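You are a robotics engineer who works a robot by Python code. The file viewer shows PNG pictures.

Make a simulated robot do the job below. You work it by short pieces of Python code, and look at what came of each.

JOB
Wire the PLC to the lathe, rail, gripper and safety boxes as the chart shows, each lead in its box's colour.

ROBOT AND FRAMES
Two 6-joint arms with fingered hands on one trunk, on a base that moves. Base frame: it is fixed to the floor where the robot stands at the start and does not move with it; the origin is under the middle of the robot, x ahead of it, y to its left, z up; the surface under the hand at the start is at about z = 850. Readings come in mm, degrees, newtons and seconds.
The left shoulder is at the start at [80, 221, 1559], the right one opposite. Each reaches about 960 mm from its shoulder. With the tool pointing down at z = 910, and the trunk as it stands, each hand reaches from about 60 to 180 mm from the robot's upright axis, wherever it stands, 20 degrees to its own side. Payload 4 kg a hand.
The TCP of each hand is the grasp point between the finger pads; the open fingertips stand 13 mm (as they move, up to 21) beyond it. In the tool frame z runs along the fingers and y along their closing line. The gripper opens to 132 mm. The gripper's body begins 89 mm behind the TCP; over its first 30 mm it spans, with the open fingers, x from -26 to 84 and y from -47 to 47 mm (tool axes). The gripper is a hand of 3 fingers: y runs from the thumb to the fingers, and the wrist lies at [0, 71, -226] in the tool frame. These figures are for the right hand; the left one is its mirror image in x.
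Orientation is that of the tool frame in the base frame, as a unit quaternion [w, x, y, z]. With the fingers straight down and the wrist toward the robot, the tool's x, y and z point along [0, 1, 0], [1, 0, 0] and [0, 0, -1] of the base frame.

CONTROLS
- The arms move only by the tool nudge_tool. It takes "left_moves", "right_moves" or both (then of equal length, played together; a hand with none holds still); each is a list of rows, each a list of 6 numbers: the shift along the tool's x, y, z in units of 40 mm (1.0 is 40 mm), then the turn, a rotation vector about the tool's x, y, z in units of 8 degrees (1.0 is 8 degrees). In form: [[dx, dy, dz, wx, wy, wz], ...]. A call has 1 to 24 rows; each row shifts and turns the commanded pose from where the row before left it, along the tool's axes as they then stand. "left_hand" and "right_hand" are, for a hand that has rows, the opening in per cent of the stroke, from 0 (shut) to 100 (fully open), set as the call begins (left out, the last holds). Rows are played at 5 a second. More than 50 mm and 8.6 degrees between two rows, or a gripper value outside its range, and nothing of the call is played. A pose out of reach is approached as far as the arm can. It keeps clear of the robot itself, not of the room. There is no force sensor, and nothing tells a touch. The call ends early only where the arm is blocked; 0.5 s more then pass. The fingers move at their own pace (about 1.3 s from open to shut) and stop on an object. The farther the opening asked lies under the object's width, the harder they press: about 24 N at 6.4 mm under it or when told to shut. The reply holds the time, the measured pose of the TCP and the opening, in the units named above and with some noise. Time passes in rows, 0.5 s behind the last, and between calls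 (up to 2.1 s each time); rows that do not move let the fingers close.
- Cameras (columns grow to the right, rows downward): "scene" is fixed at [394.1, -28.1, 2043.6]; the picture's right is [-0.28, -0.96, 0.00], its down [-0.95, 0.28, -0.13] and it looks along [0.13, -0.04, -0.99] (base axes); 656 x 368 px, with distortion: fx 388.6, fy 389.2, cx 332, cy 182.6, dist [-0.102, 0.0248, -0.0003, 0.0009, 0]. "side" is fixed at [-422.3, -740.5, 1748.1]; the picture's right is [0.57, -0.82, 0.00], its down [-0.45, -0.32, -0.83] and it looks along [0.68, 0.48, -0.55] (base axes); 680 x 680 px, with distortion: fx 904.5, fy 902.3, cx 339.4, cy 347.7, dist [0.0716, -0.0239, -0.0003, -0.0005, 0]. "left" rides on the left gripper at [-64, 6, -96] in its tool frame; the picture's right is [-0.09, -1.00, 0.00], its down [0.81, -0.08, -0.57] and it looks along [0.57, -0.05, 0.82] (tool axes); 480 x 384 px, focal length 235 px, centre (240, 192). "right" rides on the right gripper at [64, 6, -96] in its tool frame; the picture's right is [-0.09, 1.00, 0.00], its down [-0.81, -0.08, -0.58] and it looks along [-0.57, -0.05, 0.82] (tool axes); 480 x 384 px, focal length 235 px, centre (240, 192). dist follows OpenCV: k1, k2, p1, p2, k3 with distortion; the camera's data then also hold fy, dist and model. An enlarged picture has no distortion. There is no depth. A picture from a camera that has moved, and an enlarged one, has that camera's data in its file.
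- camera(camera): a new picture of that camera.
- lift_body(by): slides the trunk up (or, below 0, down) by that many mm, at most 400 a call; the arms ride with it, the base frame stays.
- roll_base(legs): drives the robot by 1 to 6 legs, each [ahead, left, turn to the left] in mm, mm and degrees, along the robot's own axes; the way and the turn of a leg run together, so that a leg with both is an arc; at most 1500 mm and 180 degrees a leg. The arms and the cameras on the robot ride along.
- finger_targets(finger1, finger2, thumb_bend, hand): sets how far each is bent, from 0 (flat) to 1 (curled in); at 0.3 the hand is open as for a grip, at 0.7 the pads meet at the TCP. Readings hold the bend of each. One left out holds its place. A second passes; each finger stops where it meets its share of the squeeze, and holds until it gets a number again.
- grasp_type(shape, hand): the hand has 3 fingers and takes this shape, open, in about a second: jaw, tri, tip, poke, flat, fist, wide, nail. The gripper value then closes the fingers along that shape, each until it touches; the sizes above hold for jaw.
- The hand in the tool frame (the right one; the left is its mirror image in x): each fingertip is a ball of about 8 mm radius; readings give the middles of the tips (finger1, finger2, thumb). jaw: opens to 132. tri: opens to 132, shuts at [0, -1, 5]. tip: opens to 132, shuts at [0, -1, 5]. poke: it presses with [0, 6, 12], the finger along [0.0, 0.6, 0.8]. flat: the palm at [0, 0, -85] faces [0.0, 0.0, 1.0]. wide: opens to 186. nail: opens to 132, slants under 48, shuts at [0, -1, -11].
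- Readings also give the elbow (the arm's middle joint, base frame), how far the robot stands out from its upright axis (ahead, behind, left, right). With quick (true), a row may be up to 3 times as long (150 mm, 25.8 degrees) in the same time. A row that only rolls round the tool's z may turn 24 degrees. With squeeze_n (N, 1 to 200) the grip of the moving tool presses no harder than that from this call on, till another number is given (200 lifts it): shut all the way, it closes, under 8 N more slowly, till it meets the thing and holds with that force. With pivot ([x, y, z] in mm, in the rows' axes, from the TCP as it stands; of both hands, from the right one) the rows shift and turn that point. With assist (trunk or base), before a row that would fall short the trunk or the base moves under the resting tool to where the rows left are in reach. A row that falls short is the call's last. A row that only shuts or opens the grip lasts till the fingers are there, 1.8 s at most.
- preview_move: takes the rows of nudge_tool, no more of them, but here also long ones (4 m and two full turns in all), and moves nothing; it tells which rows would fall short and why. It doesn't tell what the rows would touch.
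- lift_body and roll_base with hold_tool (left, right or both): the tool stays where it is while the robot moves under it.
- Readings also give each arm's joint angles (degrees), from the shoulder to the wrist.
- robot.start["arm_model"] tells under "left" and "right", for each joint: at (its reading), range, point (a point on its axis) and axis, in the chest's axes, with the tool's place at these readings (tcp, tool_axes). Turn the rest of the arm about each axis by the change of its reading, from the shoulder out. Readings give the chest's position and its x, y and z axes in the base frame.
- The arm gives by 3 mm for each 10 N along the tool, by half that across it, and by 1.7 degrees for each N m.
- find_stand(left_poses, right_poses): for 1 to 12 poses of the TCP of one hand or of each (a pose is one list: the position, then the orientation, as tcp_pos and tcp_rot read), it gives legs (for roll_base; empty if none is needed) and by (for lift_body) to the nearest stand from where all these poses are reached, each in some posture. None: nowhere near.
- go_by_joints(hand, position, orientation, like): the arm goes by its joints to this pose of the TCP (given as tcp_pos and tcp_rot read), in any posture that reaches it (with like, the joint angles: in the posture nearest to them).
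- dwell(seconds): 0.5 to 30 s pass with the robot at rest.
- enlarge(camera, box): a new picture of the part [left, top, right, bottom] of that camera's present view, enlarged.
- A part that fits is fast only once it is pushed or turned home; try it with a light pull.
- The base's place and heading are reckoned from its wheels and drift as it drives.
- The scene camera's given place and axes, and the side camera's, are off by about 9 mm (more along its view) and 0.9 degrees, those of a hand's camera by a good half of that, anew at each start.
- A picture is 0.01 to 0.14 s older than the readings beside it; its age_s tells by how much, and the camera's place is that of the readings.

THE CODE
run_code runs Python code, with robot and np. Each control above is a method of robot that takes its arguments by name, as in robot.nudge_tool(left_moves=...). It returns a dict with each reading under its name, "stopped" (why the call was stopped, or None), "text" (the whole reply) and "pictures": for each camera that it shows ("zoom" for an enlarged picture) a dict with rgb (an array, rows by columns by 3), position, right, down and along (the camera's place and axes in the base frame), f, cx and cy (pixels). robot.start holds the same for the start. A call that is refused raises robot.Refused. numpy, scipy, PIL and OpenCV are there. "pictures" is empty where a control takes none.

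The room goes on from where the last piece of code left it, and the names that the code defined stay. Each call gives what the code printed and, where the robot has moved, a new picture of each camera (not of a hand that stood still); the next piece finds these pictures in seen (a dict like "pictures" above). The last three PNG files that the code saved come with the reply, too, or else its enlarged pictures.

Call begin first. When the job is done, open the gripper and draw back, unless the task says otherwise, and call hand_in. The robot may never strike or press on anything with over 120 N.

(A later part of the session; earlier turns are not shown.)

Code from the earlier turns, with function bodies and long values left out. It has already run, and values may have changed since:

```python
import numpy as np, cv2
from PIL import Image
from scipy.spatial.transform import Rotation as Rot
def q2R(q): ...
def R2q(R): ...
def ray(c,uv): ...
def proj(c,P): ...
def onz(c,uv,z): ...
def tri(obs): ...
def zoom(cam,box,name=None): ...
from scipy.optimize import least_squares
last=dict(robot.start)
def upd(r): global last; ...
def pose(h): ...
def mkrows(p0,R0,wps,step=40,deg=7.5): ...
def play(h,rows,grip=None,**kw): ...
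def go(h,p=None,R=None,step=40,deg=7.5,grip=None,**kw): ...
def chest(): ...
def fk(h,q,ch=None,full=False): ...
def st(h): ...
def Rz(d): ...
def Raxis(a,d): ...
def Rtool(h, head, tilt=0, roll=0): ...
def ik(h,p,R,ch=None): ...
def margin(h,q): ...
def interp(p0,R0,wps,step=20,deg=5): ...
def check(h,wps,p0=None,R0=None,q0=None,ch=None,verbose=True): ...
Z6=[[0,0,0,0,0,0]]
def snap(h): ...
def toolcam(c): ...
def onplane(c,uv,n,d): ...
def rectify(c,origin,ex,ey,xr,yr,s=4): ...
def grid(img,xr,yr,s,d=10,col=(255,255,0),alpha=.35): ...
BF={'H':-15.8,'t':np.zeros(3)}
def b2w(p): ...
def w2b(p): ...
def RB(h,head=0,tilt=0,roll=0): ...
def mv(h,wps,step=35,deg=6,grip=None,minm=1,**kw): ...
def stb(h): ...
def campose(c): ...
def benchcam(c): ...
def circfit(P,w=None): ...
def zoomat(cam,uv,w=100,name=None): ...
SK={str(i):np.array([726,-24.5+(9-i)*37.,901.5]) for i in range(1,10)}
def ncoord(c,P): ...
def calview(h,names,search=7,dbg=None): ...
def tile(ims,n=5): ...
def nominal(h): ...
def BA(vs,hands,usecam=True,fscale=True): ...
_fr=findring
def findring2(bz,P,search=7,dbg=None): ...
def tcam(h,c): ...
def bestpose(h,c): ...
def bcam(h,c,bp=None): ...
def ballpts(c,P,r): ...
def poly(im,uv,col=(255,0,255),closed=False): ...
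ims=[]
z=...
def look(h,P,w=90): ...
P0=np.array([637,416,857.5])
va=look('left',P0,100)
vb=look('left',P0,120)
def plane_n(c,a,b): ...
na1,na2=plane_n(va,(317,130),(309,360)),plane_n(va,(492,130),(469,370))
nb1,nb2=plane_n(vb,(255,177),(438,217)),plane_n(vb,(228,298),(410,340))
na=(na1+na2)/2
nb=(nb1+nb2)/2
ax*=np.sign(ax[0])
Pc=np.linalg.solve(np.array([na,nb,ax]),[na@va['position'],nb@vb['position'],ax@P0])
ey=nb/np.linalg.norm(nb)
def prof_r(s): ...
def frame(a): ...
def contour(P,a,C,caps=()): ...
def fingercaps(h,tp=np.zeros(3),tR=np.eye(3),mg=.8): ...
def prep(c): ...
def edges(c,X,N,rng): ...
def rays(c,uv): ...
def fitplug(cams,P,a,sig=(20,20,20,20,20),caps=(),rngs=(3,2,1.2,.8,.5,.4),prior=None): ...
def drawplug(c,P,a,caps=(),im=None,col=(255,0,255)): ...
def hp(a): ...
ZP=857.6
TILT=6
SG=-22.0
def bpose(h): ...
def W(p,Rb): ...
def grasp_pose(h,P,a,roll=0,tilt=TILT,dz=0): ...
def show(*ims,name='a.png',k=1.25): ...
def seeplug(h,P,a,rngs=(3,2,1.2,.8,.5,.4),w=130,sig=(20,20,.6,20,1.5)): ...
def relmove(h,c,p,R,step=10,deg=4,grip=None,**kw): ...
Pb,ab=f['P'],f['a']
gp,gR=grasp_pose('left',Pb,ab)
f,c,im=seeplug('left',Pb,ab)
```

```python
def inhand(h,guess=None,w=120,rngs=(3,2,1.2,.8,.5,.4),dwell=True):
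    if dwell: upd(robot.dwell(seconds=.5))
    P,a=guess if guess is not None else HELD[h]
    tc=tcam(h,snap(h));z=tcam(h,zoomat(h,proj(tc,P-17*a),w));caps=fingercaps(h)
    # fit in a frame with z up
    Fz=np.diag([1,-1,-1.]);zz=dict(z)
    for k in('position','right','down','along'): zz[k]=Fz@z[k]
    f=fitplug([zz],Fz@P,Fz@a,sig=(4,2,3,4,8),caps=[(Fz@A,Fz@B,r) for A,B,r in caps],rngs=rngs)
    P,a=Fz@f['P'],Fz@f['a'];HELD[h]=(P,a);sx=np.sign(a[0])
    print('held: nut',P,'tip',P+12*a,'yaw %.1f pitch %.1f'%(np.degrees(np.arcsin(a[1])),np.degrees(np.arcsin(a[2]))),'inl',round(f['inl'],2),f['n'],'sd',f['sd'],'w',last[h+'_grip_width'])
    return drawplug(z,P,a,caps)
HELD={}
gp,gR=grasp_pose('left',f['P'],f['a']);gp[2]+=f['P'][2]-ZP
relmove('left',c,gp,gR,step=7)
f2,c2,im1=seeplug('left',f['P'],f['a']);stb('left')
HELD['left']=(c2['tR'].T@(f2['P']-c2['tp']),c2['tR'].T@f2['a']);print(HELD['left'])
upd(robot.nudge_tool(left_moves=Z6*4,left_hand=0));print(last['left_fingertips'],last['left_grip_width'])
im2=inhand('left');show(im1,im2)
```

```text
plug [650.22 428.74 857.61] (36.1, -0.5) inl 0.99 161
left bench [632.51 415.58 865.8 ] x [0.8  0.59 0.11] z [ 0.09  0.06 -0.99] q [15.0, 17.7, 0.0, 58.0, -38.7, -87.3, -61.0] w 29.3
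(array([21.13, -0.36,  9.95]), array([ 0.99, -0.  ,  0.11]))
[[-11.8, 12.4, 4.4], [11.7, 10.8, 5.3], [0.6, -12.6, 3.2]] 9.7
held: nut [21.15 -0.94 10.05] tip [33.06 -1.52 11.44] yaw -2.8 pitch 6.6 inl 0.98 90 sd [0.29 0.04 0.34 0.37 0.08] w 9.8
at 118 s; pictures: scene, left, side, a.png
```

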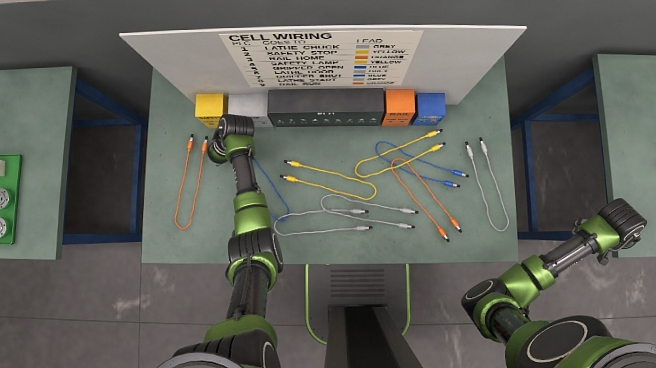

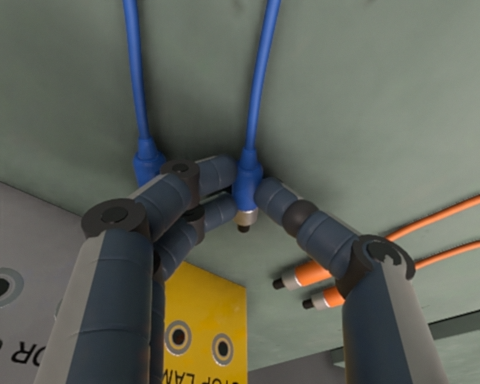

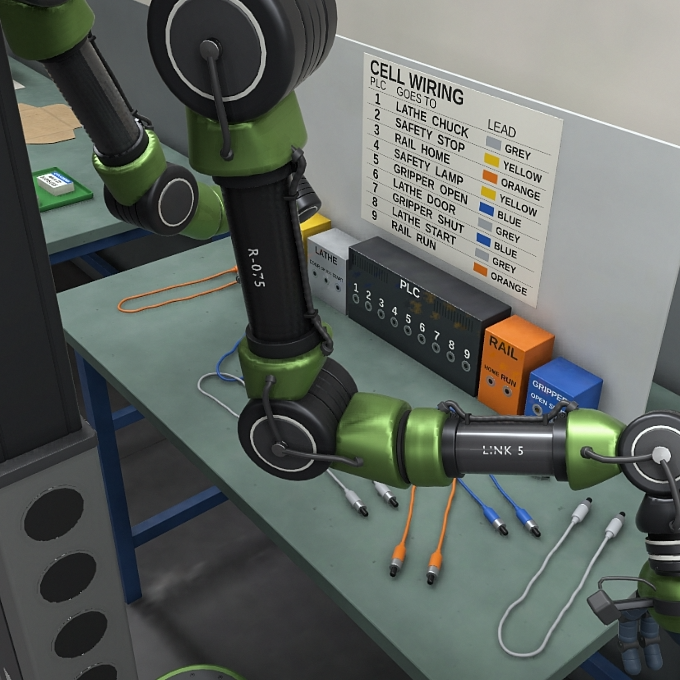

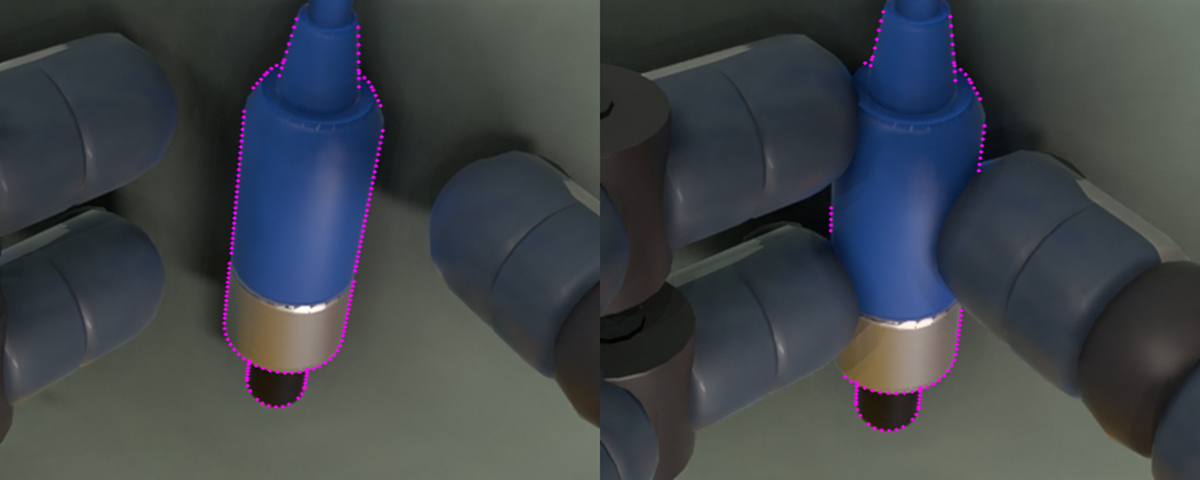

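```python
def shift(h,d,step=10,grip=None,**kw):
    p,R=bpose(h);return play(h,mkrows(p,R,[(p+np.array(d,float),R)],step),grip,**kw)
upd(robot.nudge_tool(left_moves=Z6*2,left_hand=20))
shift('left',[0,0,-2.8]);stb('left');print(last['left_fingertips'])
upd(robot.nudge_tool(left_moves=Z6*4,left_hand=0));print(last['left_fingertips'],last['left_grip_width']);stb('left')
im1=inhand('left')
shift('left',[-5,-3,45],step=8)
im2=inhand('left');upd(robot.dwell(seconds=10));im3=inhand('left');print(last['left_fingertips']);show(im1,im2,im3,k=1)
```

```text
left bench [633.05 415.11 866.2 ] x [0.8  0.58 0.11] z [ 0.09  0.05 -0.99] q [15.1, 17.9, 0.0, 57.5, -38.4, -87.1, -61.1] w 27.2
[[-12.2, 23.3, 4.5], [12.5, 22.3, 6.6], [-0.1, -22.9, 5.2]]
[[-12.1, 15.4, 4.4], [11.5, 12.2, 6.4], [-0.3, -11.3, 3.1]] 10.7
left bench [632.77 414.3  865.5 ] x [0.8  0.59 0.11] z [ 0.09  0.06 -0.99] q [15.1, 18.0, 0.0, 57.5, -38.6, -87.1, -60.9] w 10.7
held: nut [20.06 -0.85  9.05] tip [31.91 -2.14 10.4 ] yaw -6.2 pitch 6.5 inl 0.96 96 sd [0.27 0.03 0.32 0.35 0.08] w 10.9
held: nut [20.91 -1.13 10.1 ] tip [32.78 -2.41 11.29] yaw -6.1 pitch 5.7 inl 0.95 95 sd [0.27 0.03 0.34 0.36 0.07] w 10.9
held: nut [21.19 -1.86  9.99] tip [33.06 -3.2  11.16] yaw -6.4 pitch 5.6 inl 0.22 23 sd [3.87 0.99 2.98 7.93 2.24] w 0.1
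[[-11.7, 2.2, 2.8], [11.6, 1.6, 3.6], [0.2, -1.1, 1.5]]
at 135 s; pictures: scene, left, side, a.png
```

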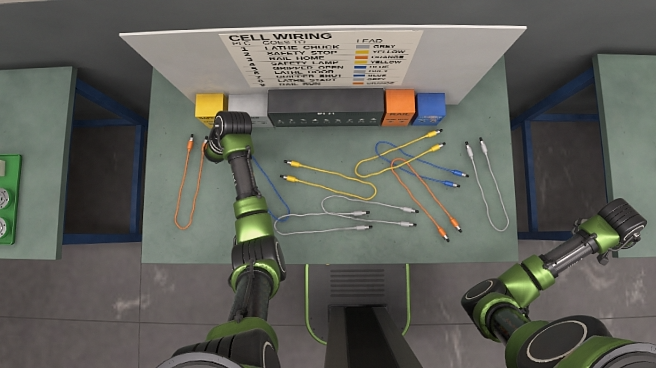

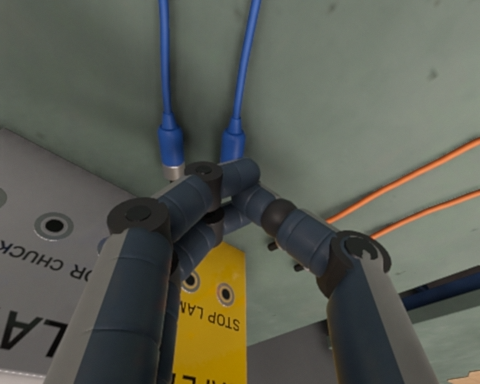

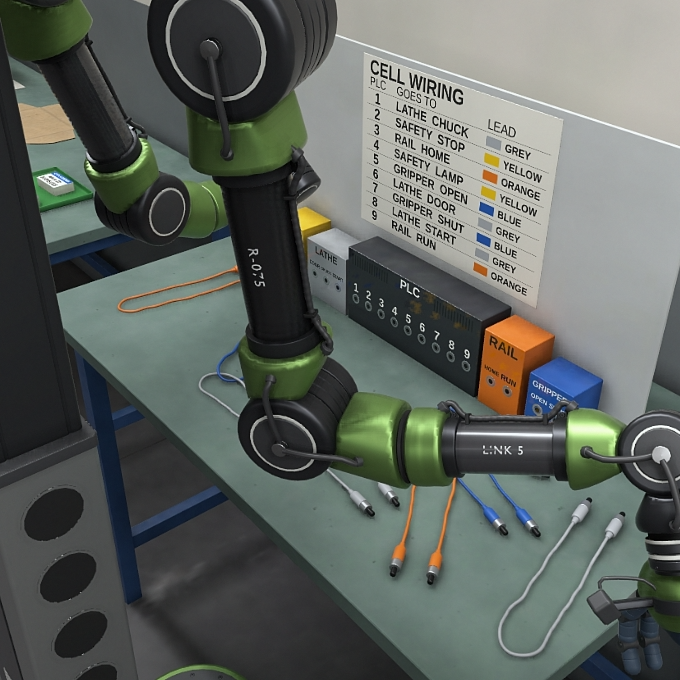

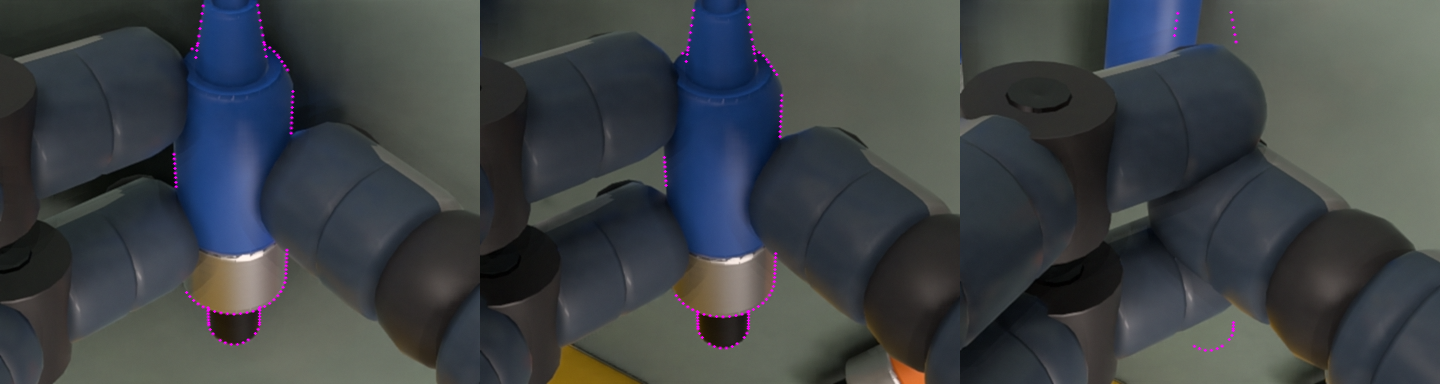

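```python
def coarse(c,P,a,dxy=12,dang=24,caps=(),step=1.0):
    im=cv2.GaussianBlur(prep(c),(0,0),max(1.,.45*c['f']/np.linalg.norm(np.array(P)-c['position'])))
    gx=cv2.Sobel(im,cv2.CV_32F,1,0)/8;gy=cv2.Sobel(im,cv2.CV_32F,0,1)/8
    A=(gx*gx).sum(2);B=(gy*gy).sum(2);C=(gx*gy).sum(2);m=A+B+(8/(c['f']/np.linalg.norm(np.array(P)-c['position'])))**2
    C2=((A-B)/m).astype(np.float32);S2=(2*C/m).astype(np.float32)
    g=np.arange(-dxy,dxy+.01,step);D=np.array([[x,y,0] for x in g for y in g]);best=(-9,);G=np.array(P)-20*np.array(a)
    Mx=np.array([c['right'],c['down'],c['along']])
    for an in np.arange(-dang,dang+.01,3):
        aa=Rz(an)@a;PP=G+20*aa;X,N,T=contour(PP,aa,c['position']);n2=proj(c,X+N*.1)-proj(c,X);th=2*np.arctan2(n2[:,1],n2[:,0])
        Q=(X[None]+D[:,None]-c['position'])@Mx.T;u=(c['f']*Q[...,0]/Q[...,2]+c['cx']).astype(np.float32);v=(c['f']*Q[...,1]/Q[...,2]+c['cy']).astype(np.float32)
        sc=(cv2.remap(C2,u,v,1)*np.cos(th)+cv2.remap(S2,u,v,1)*np.sin(th)).mean(1);i=sc.argmax()
        if sc[i]>best[0]: best=(float(sc[i]),PP+D[i],aa)
    return best
def findplug(h,P,a,dxy=12,dang=24,w=160):
    P=np.array([P[0],P[1],ZP]);a=np.array([a[0],a[1],0.]);a/=np.linalg.norm(a)
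    c=look(h,P-17*a,w);caps=fingercaps(h,c['tp'],c['tR']);sc,P,a=coarse(c,P,a,dxy,dang)
    f=fitplug([c],P,a,sig=(20,20,.6,1.5,20),caps=caps,rngs=(1.5,1.2,.8,.5,.4))
    print('plug',f['P'],hp(f['a']),'coarse',round(sc,2),'inl',round(f['inl'],2),f['n']);return f,c,drawplug(c,f['P'],f['a'],caps)
upd(robot.nudge_tool(left_moves=Z6*2,left_hand=45))
f,c,im=findplug('left',f2['P'],f2['a'],dxy=18,w=200);show(im)
```

```text
plug [655.39 420.53 857.85] (34.6, -0.0) coarse 0.79 inl 1.0 167
at 137 s; pictures: scene, left, side, a.png
```

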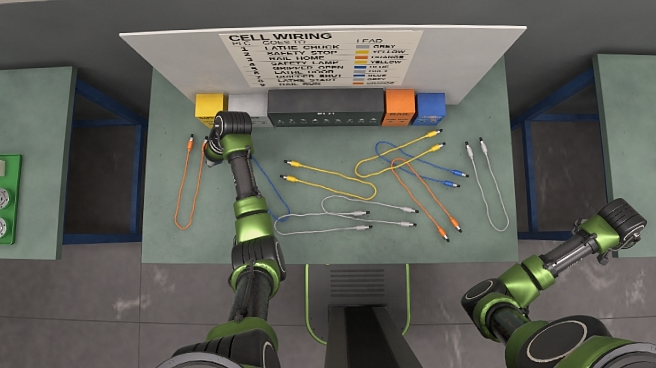

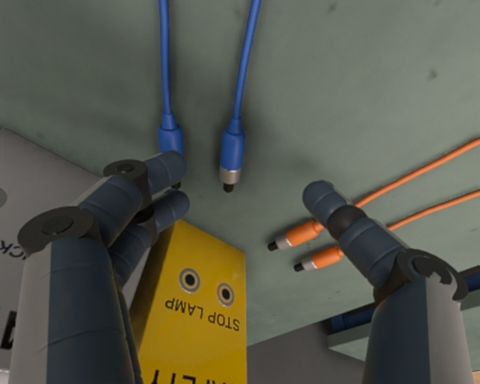

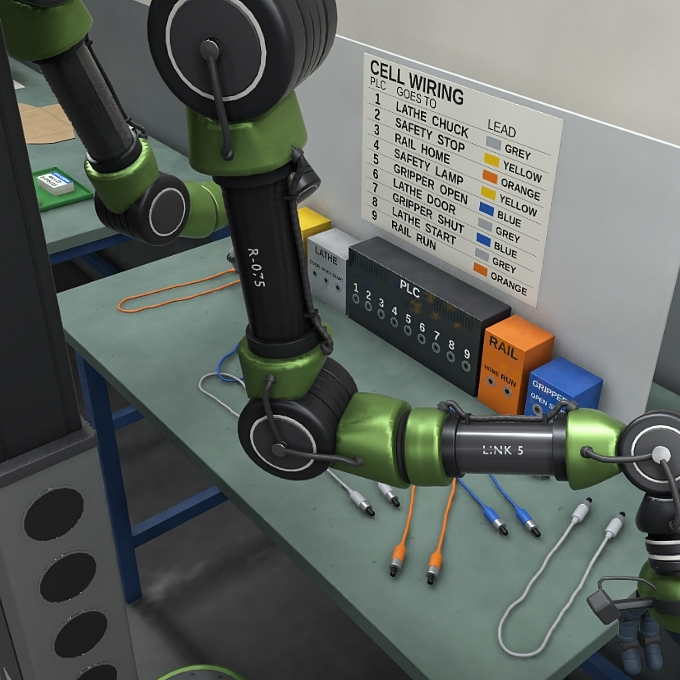

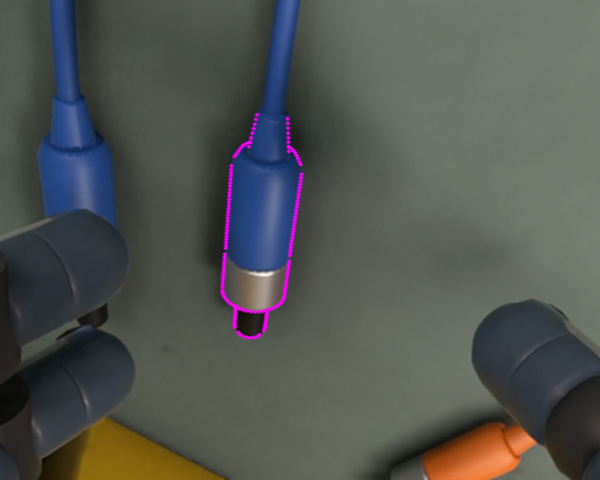

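```python
mv('right',[W([480,-430,1000],Rtool('right',10,15)),W([520,-380,980],Rtool('right',32,42))],grip=11)
upd(robot.dwell(seconds=1));ims=[]
def sideview(h):
    p,R=pose(h);cs=robot.camera(camera='side')['pictures']['side'];uv=proj(cs,p-25*R[:,2]);z=zoomat('side',uv+SOFF,150)
    return z,p,R
SOFF=np.array([0,0.])
z,p,R=sideview('right');ims.append(z['rgb']);print(last['right_fingertips'])
upd(robot.grasp_type(shape='nail',hand='right'));upd(robot.nudge_tool(right_moves=Z6*2,right_hand=11));print(last['right_fingertips'])
z,p,R=sideview('right');ims.append(z['rgb'])
show(*ims,k=1.2)
```

```text
right worst margin (0.5, 6, array([ 396.36, -507.64,  980.  ])) jump 10.0 end q [  48.74  -21.5     0.    109.41   36.33  -42.45 -171.49]
Traceback (most recent call last):
  File "code28", line 2, in <module>
    mv('right',[W([480,-430,1000],Rtool('right',10,15)),W([520,-380,980],Rtool('right',32,42))],grip=11)
    ~~^^^^^^^^^^^^^^^^^^^^^^^^^^^^^^^^^^^^^^^^^^^^^^^^^^^^^^^^^^^^^^^^^^^^^^^^^^^^^^^^^^^^^^^^^^^^^^^^^^
  File "code11", line 8, in mv
    if m<minm: check(h,wps);raise Exception('margin')
                            ^^^^^^^^^^^^^^^^^^^^^^^^^
Exception: margin
at 137 s; pictures: none, as the robot has not moved
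```

```python
mv('right',[W([480,-430,1000],Rtool('right',10,15)),W([520,-300,980],Rtool('right',32,38))],grip=11)
upd(robot.dwell(seconds=1));ims=[]
def sideview(h):
    p,R=pose(h);cs=robot.camera(camera='side')['pictures']['side'];uv=proj(cs,p-25*R[:,2]);z=zoomat('side',uv+SOFF,150)
    return z,p,R
SOFF=np.array([0,0.])
z,p,R=sideview('right');ims.append(z['rgb']);print(last['right_fingertips'])
upd(robot.grasp_type(shape='nail',hand='right'));upd(robot.nudge_tool(right_moves=Z6*2,right_hand=11));print(last['right_fingertips'])
z,p,R=sideview('right');ims.append(z['rgb'])
show(*ims,k=1.2)
```

```text
[[11.6, 15.4, 4.8], [-11.6, 14.9, 4.2], [0.4, -15.5, 4.1]]
[[12.0, 12.1, -12.6], [-12.3, 11.8, -12.8], [-0.8, -11.1, -15.5]]
at 144 s; pictures: scene, right, side, a.png
```

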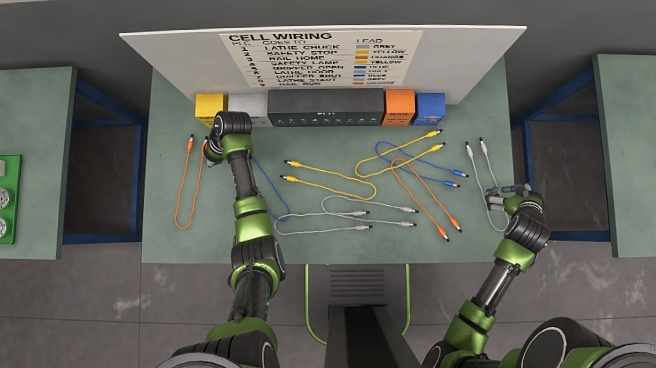

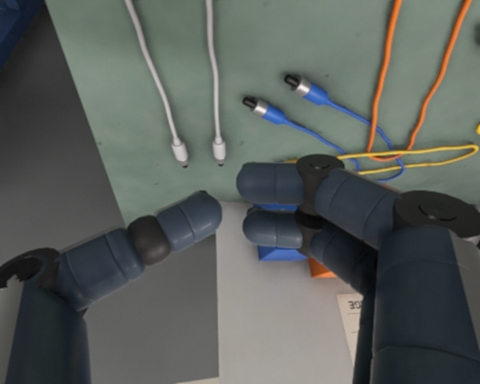

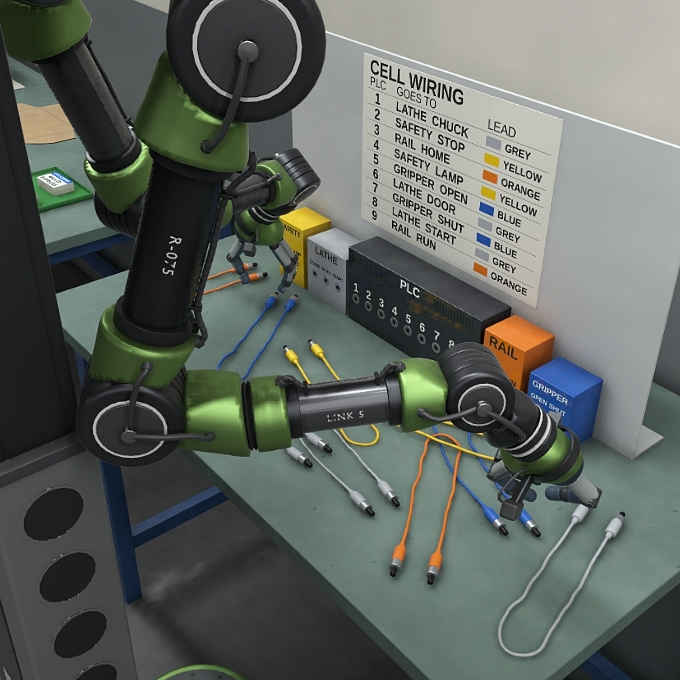

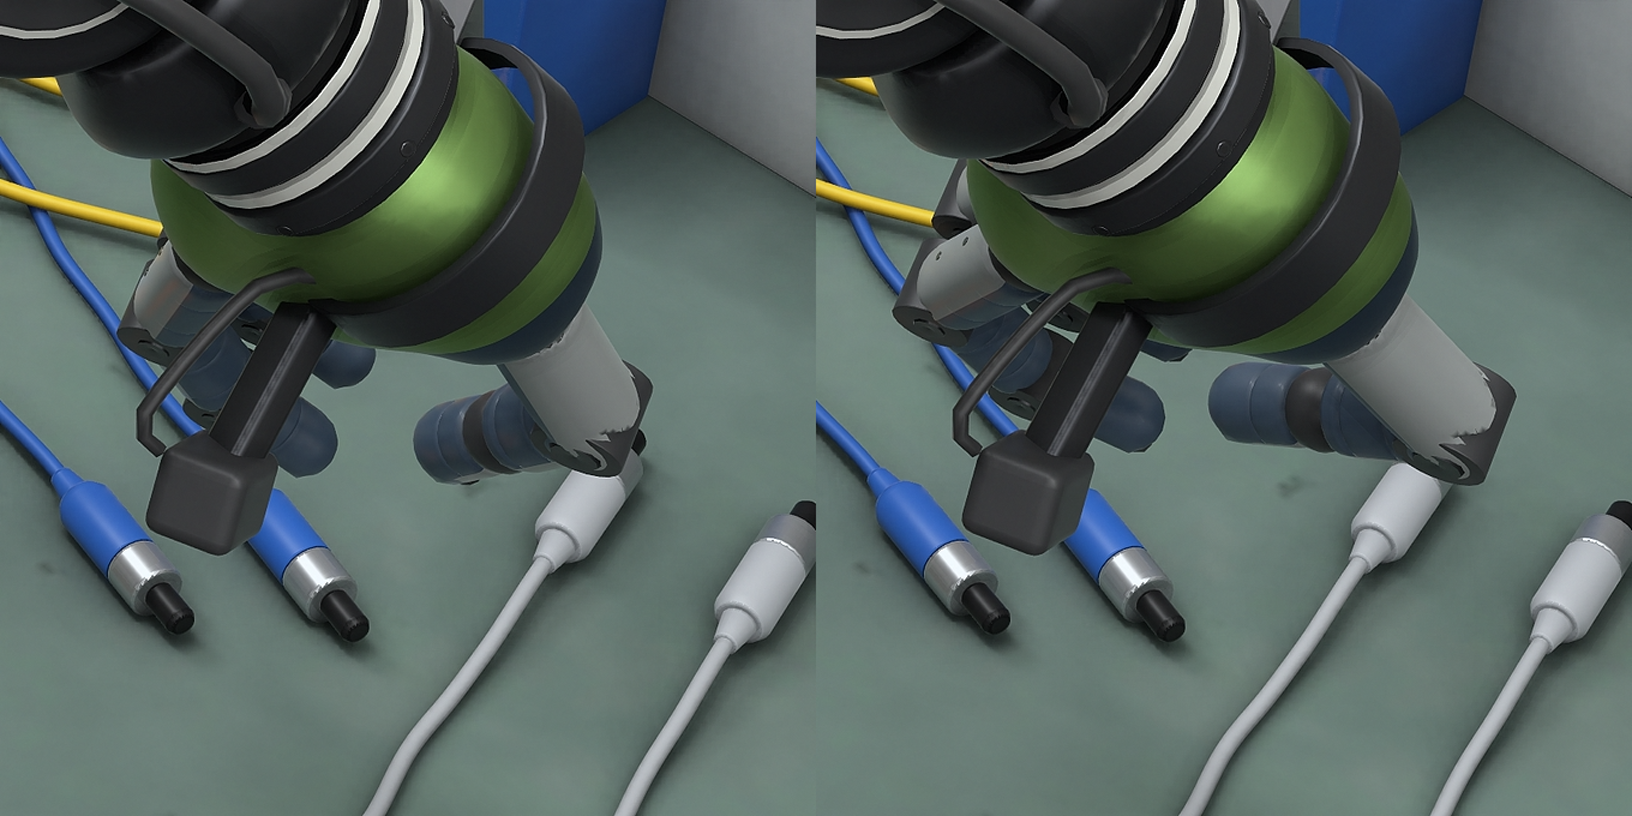

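```python
wp=[W([490,-400,980],Rtool('right',25,0)),W([460,-420,950],Rtool('right',32,-36))]
check('right',wp)
mv('right',wp)
upd(robot.dwell(seconds=.5));ims=[];SOFF=np.array([10,0.])
def sideview(h):
    p,R=pose(h);cs=robot.camera(camera='side')['pictures']['side'];uv=proj(cs,p-15*R[:,2]);z=zoomat('side',uv+SOFF,115)
    return z,p,R
zn,p,R=sideview('right');ims.append(zn['rgb']);tipsn=last['right_fingertips'];print(tipsn)
upd(robot.grasp_type(shape='jaw',hand='right'));upd(robot.nudge_tool(right_moves=Z6*2,right_hand=11));print(last['right_fingertips'])
zj,p,R=sideview('right');ims.append(zj['rgb'])
show(*ims,k=1.1)
```

```text
right worst margin (27.9, 3, array([ 382.51, -488.2 ,  987.25])) jump 4.6 end q [  11.85   -4.94    0.     92.83  -51.55  -82.05 -142.28]
[[12.3, 14.8, -10.2], [-12.7, 15.4, -11.4], [-0.2, -16.0, -11.6]]
[[11.9, 14.1, 5.6], [-12.9, 14.2, 5.3], [-0.1, -14.5, 4.3]]
at 151 s; pictures: scene, right, side, a.png
```

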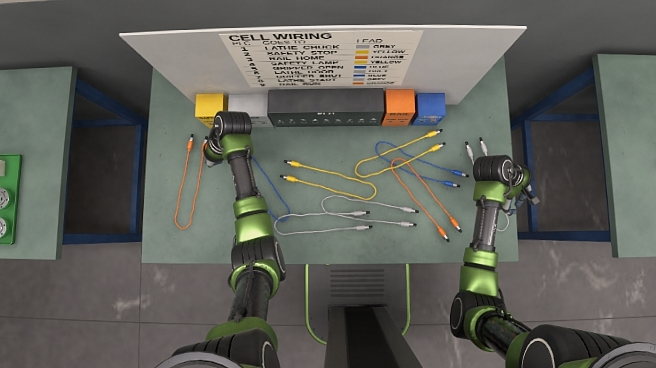

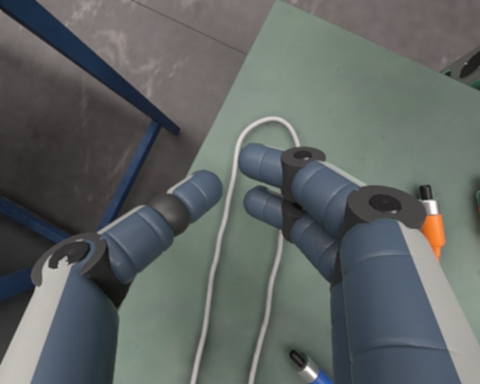

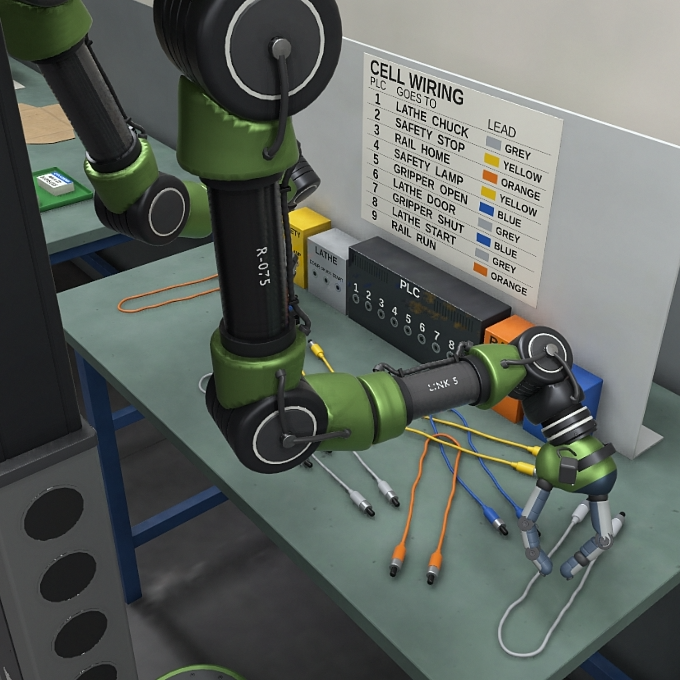

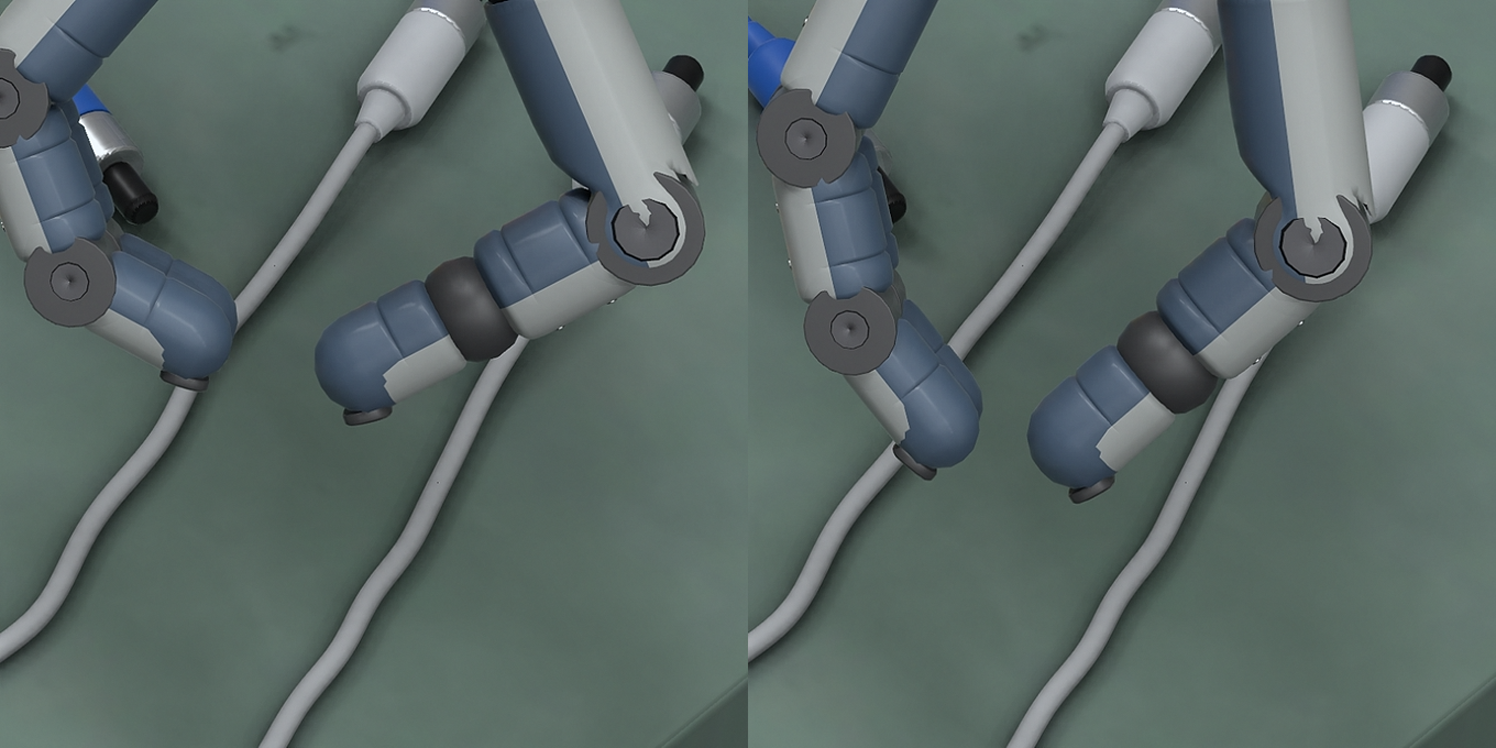

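```python
mv('right',[W([470,-420,980],Rtool('right',10,0)),W([380,-600,1000],Rtool('right',-25))],grip=25)
TILT=3;SG=-22.5
def grasp_pose(h,P,a,roll=None,tilt=None,dz=0,dy=0):
    if roll is None: roll=-1.5 if h=='left' else 1.5
    if tilt is None: tilt=TILT
    hd=np.degrees(np.arctan2(a[1],a[0]));R=Rtool(h,hd,tilt,roll);ah=np.array([a[0],a[1],0]);ah/=np.linalg.norm(ah)
    G=np.array(P)+SG*ah+dy*np.cross([0,0,1],ah)
    return G-R@np.array([0,-.3,7.0])+[0,0,dz],R
def plugtool(f,c):
    P,a=c['tR'].T@(f['P']-c['tp']),c['tR'].T@f['a'];return P,a,P-a*P[0]/a[0]
gp,gR=grasp_pose('left',f['P'],f['a'],dz=20)
relmove('left',c,gp,gR,grip=18)
f,c,im=findplug('left',f['P'],f['a'],4,6,130)
gp,gR=grasp_pose('left',f['P'],f['a']);relmove('left',c,gp,gR,step=7)
f,c,im1=findplug('left',f['P'],f['a'],3,3,120);P,a,G=plugtool(f,c);print(P,a,G,last['left_fingertips']);stb('left');HELD['left']=(P,a)
show(im,im1)
```

```text
plug [654.91 420.06 857.84] (34.5, -0.4) coarse 0.9 inl 0.98 163
plug [653.85 419.79 858.16] (34.5, -0.5) coarse 0.85 inl 0.98 163
[22.49 -1.46  8.27] [ 1.   -0.    0.06] [ 0.   -1.38  6.91] [[-12.1, 20.1, 4.6], [12.1, 20.7, 5.3], [-0.2, -21.5, 3.7]]
left bench [634.79 405.72 864.8 ] x [0.82 0.56 0.05] z [ 0.05  0.01 -1.  ] q [14.7, 19.4, 0.0, 55.8, -37.2, -87.9, -63.8] w 24.5
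at 158 s; pictures: scene, right, left, side, a.png
```

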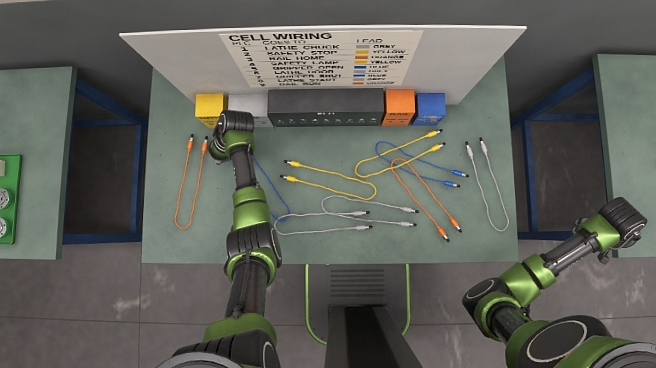

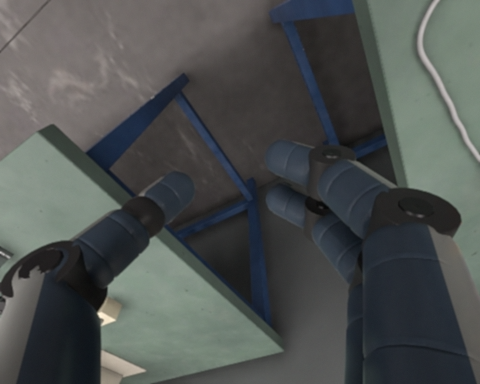

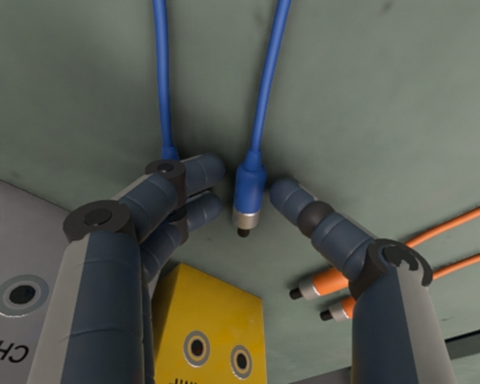

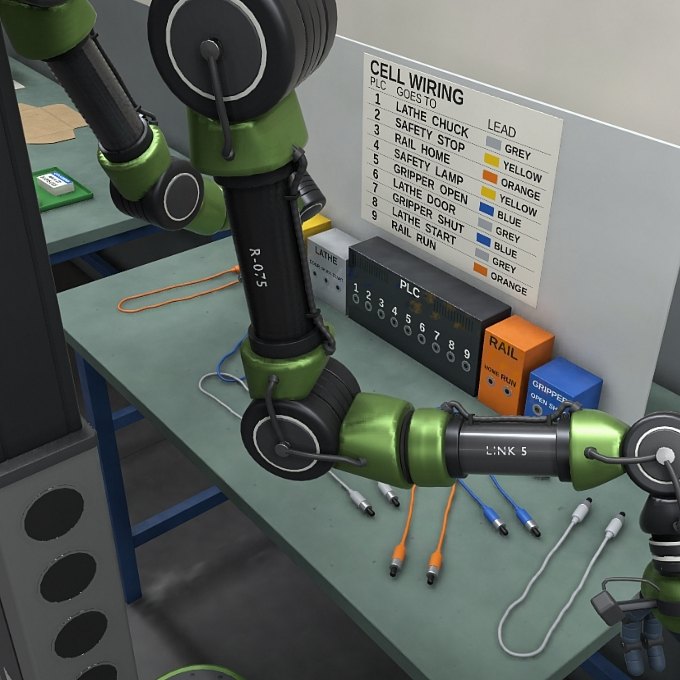

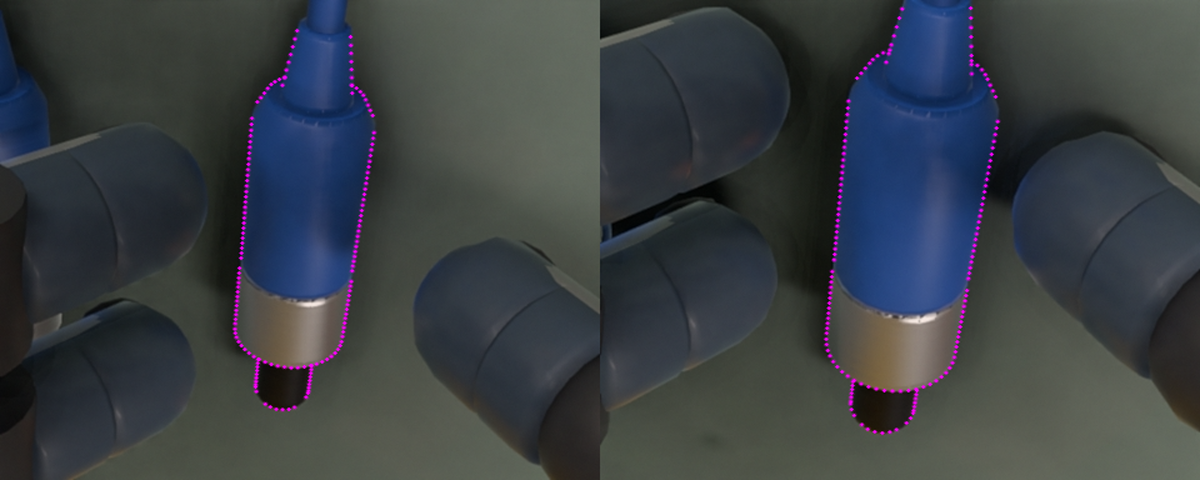

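```python
upd(robot.nudge_tool(left_moves=Z6*1,left_hand=0,squeeze_n=6));print(last['clock'],last['left_fingertips'],last['left_grip_width'])
upd(robot.dwell(seconds=1));print(last['clock'],last['left_fingertips'],last['left_grip_width'])
im1=inhand('left')
shift('left',[0,0,12],step=6)
for i in range(5):
    im2=inhand('left');print(last['clock'],last['left_fingertips'])
    if HELD['left'][0][2]>10.5: break
    upd(robot.dwell(seconds=3))
show(im1,im2)
```

```text
159.0 [[-11.9, 14.1, 5.4], [11.9, 12.8, 5.6], [0.1, -12.9, 4.2]] 11.0
160.0 [[-11.9, 14.1, 5.4], [11.9, 12.8, 5.6], [-0.2, -14.4, 4.0]] 10.3
held: nut [22.36 -0.04  8.52] tip [34.34 -0.31  9.23] yaw -1.3 pitch 3.4 inl 0.96 108 sd [0.25 0.04 0.32 0.38 0.08] w 10.3
held: nut [22.51 -0.08  8.58] tip [34.49 -0.37  9.15] yaw -1.3 pitch 2.8 inl 0.93 110 sd [0.23 0.04 0.31 0.37 0.08] w 10.2
162.0 [[-11.9, 14.1, 5.4], [11.9, 12.8, 5.6], [-0.2, -14.4, 4.0]]
held: nut [22.54 -0.2   8.59] tip [34.52 -0.39  9.17] yaw -0.9 pitch 2.8 inl 0.93 110 sd [0.23 0.04 0.32 0.38 0.08] w 10.6
165.5 [[-11.9, 14.1, 5.4], [11.9, 12.8, 5.6], [-0.2, -14.4, 4.0]]
held: nut [22.46 -0.14  8.79] tip [34.43 -0.21  9.56] yaw -0.4 pitch 3.7 inl 0.94 109 sd [0.23 0.04 0.3  0.36 0.08] w 10.6
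169.0 [[-11.9, 14.1, 5.4], [11.9, 12.8, 5.6], [-0.2, -14.4, 4.0]]
held: nut [22.36 -0.16  8.95] tip [34.33 -0.2   9.88] yaw -0.2 pitch 4.5 inl 0.95 102 sd [0.25 0.05 0.32 0.36 0.08] w 11.3
172.7 [[-11.4, 12.6, 5.5], [11.9, 12.8, 5.6], [-0.2, -14.4, 4.0]]
held: nut [22.47 -0.47  8.55] tip [34.44 -0.74  9.22] yaw -1.3 pitch 3.2 inl 0.92 109 sd [0.23 0.04 0.31 0.36 0.08] w 11.2
176.2 [[-11.7, 14.1, 4.7], [11.9, 12.8, 5.6], [-0.2, -14.4, 4.0]]
at 179 s; pictures: scene, left, side, a.png
```

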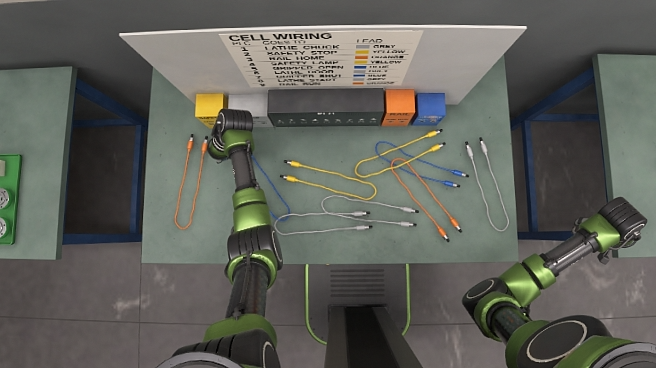

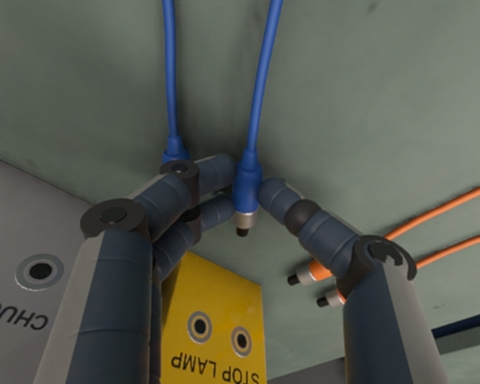

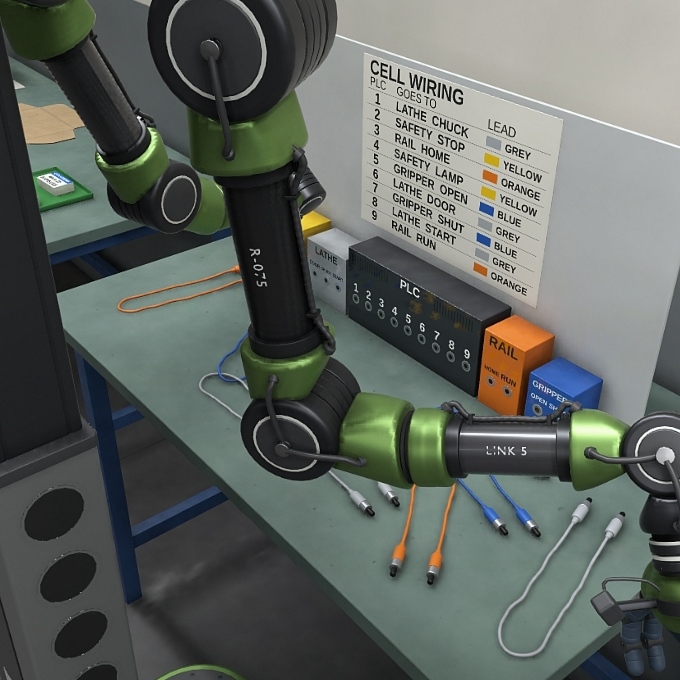

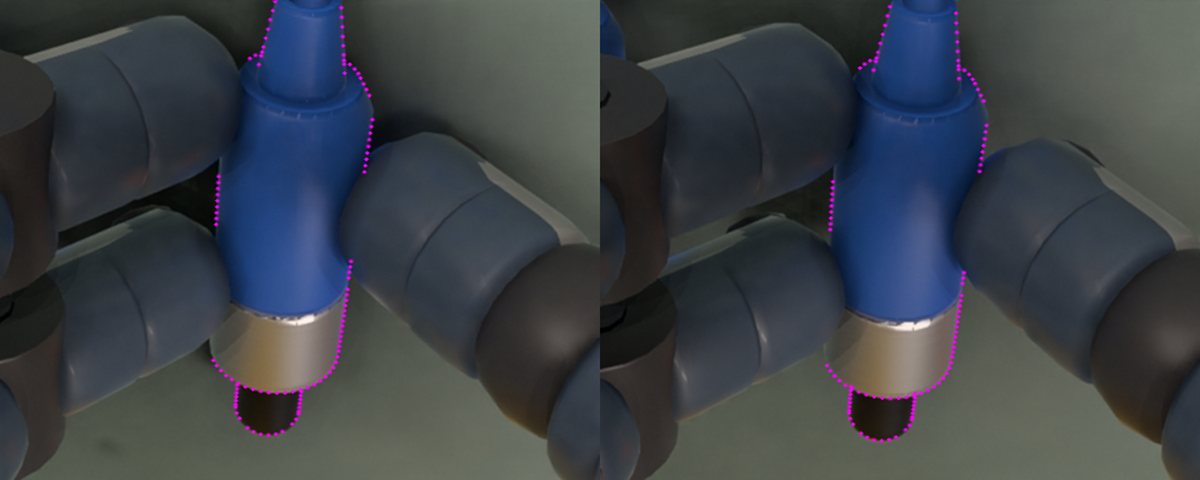

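```python
def align(a,b):
    v=np.cross(a,b);s=np.linalg.norm(v)
    return np.eye(3) if s<1e-9 else Rot.from_rotvec(v/s*np.arctan2(s,a@b)).as_matrix()
def ins_pose(h,name,gap,roll=0,dz=0,dv=0):
    P,a=HELD[h];R=Rtool(h,0,0,roll)@align(a,np.array([1. if h=='left' else -1.,0,0]))
    return SK[name]+[-gap,dv,dz]-R@P,R
RR=9.5
def findring3(bz,P,search=5,dbg=None): return _fr(bz,P,search,rs=(9.2,9.5,9.8),dbg=dbg)
def localize(h,names,search=5,sig=.6,dbg=None,minn=95,verbose=True,update=False):
    c=snap(h);bc=bcam(h,c);bp=(bc['tp'],bc['tR']);obs=[]
    uvs={n:proj(bc,SK[n]) for n in names};todo=[n for n in names if 15<uvs[n][0]<465 and 15<uvs[n][1]<370]
    for n in todo:
        ppm=235/np.linalg.norm(SK[n]-bc['position'])
        bz=bcam(h,zoomat(h,uvs[n],max(80,int(ppm*2*(search+12)))),bp);f=findring3(bz,SK[n],search,dbg)
        if f and f['score']>.4 and f['n']>=minn and f['dc']<.3: obs.append((n,f))
    C=bc['position']
    if not obs: print('no rings');return bc,None
    def res(d):
        r=list(d/sig)
        for n,f in obs:
            k=(SK[n][0]-C[0]-d[0])/(SK[n][0]-C[0]);Q=C+d+(f['P']-C)*k
            r+=list((Q-SK[n])[1:]/.07)+[(f['r']*k-RR)/.06]
        return np.array(r)
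    s=least_squares(res,np.zeros(3));d=s.x
    if verbose: print('rings',{n:(round(float(f['r']),2),int(f['n'])) for n,f in obs},'d',d,'chi',round(float(np.sqrt(np.mean(s.fun**2))),2))
    bc=bcam(h,c,(bp[0]+d,bp[1]))
    if update: BF['t']=BF['t']-Rz(BF['H'])@d*update
    return bc,d
def plugerr(h,bc,name):
    P,a=HELD[h];N=bc['tp']+bc['tR']@P;A=bc['tR']@a;T=N+12*A
    print('nut-socket',N-SK[name],'tip-socket',T-SK[name],'axis',hp(A));return N-SK[name],A
ip,iR=ins_pose('left','5',37)
p,R=bpose('left')
mv('left',[W(p+[-15,0,60],R),W([610,330,1000],Rtool('left',15,3)),W([630,116,1000],iR),W(ip+[-15,0,20],iR),W(ip,iR)],step=25,deg=5)
im=inhand('left');dbg=[]
bc,d=localize('left',['3','4','5','6','7'],dbg=dbg);plugerr('left',bc,'5');stb('left')
show(im,name='a.png');Image.fromarray(tile(dbg,len(dbg))).save('b.png')
```

```text
held: nut [23.12 -0.03  9.53] tip [35.11 -0.   10.1 ] yaw 0.1 pitch 2.7 inl 0.9 105 sd [0.26 0.05 0.36 0.44 0.08] w 10.8
rings {'4': (9.5, 158), '5': (9.49, 158), '6': (9.38, 96)} d [-0.33 -1.12 -0.26] chi 0.79
nut-socket [-35.38  -1.79  -0.98] tip-socket [-23.39  -2.04  -0.84] axis (-1.2, 0.7)
left bench [664.35 115.77 908.7 ] x [ 1.   -0.02  0.06] z [ 0.06 -0.   -1.  ] q [-21.4, 17.3, 0.0, 66.2, -38.3, -94.9, -68.1] w 10.8
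at 186 s; pictures: scene, left, side, a.png, b.png
```

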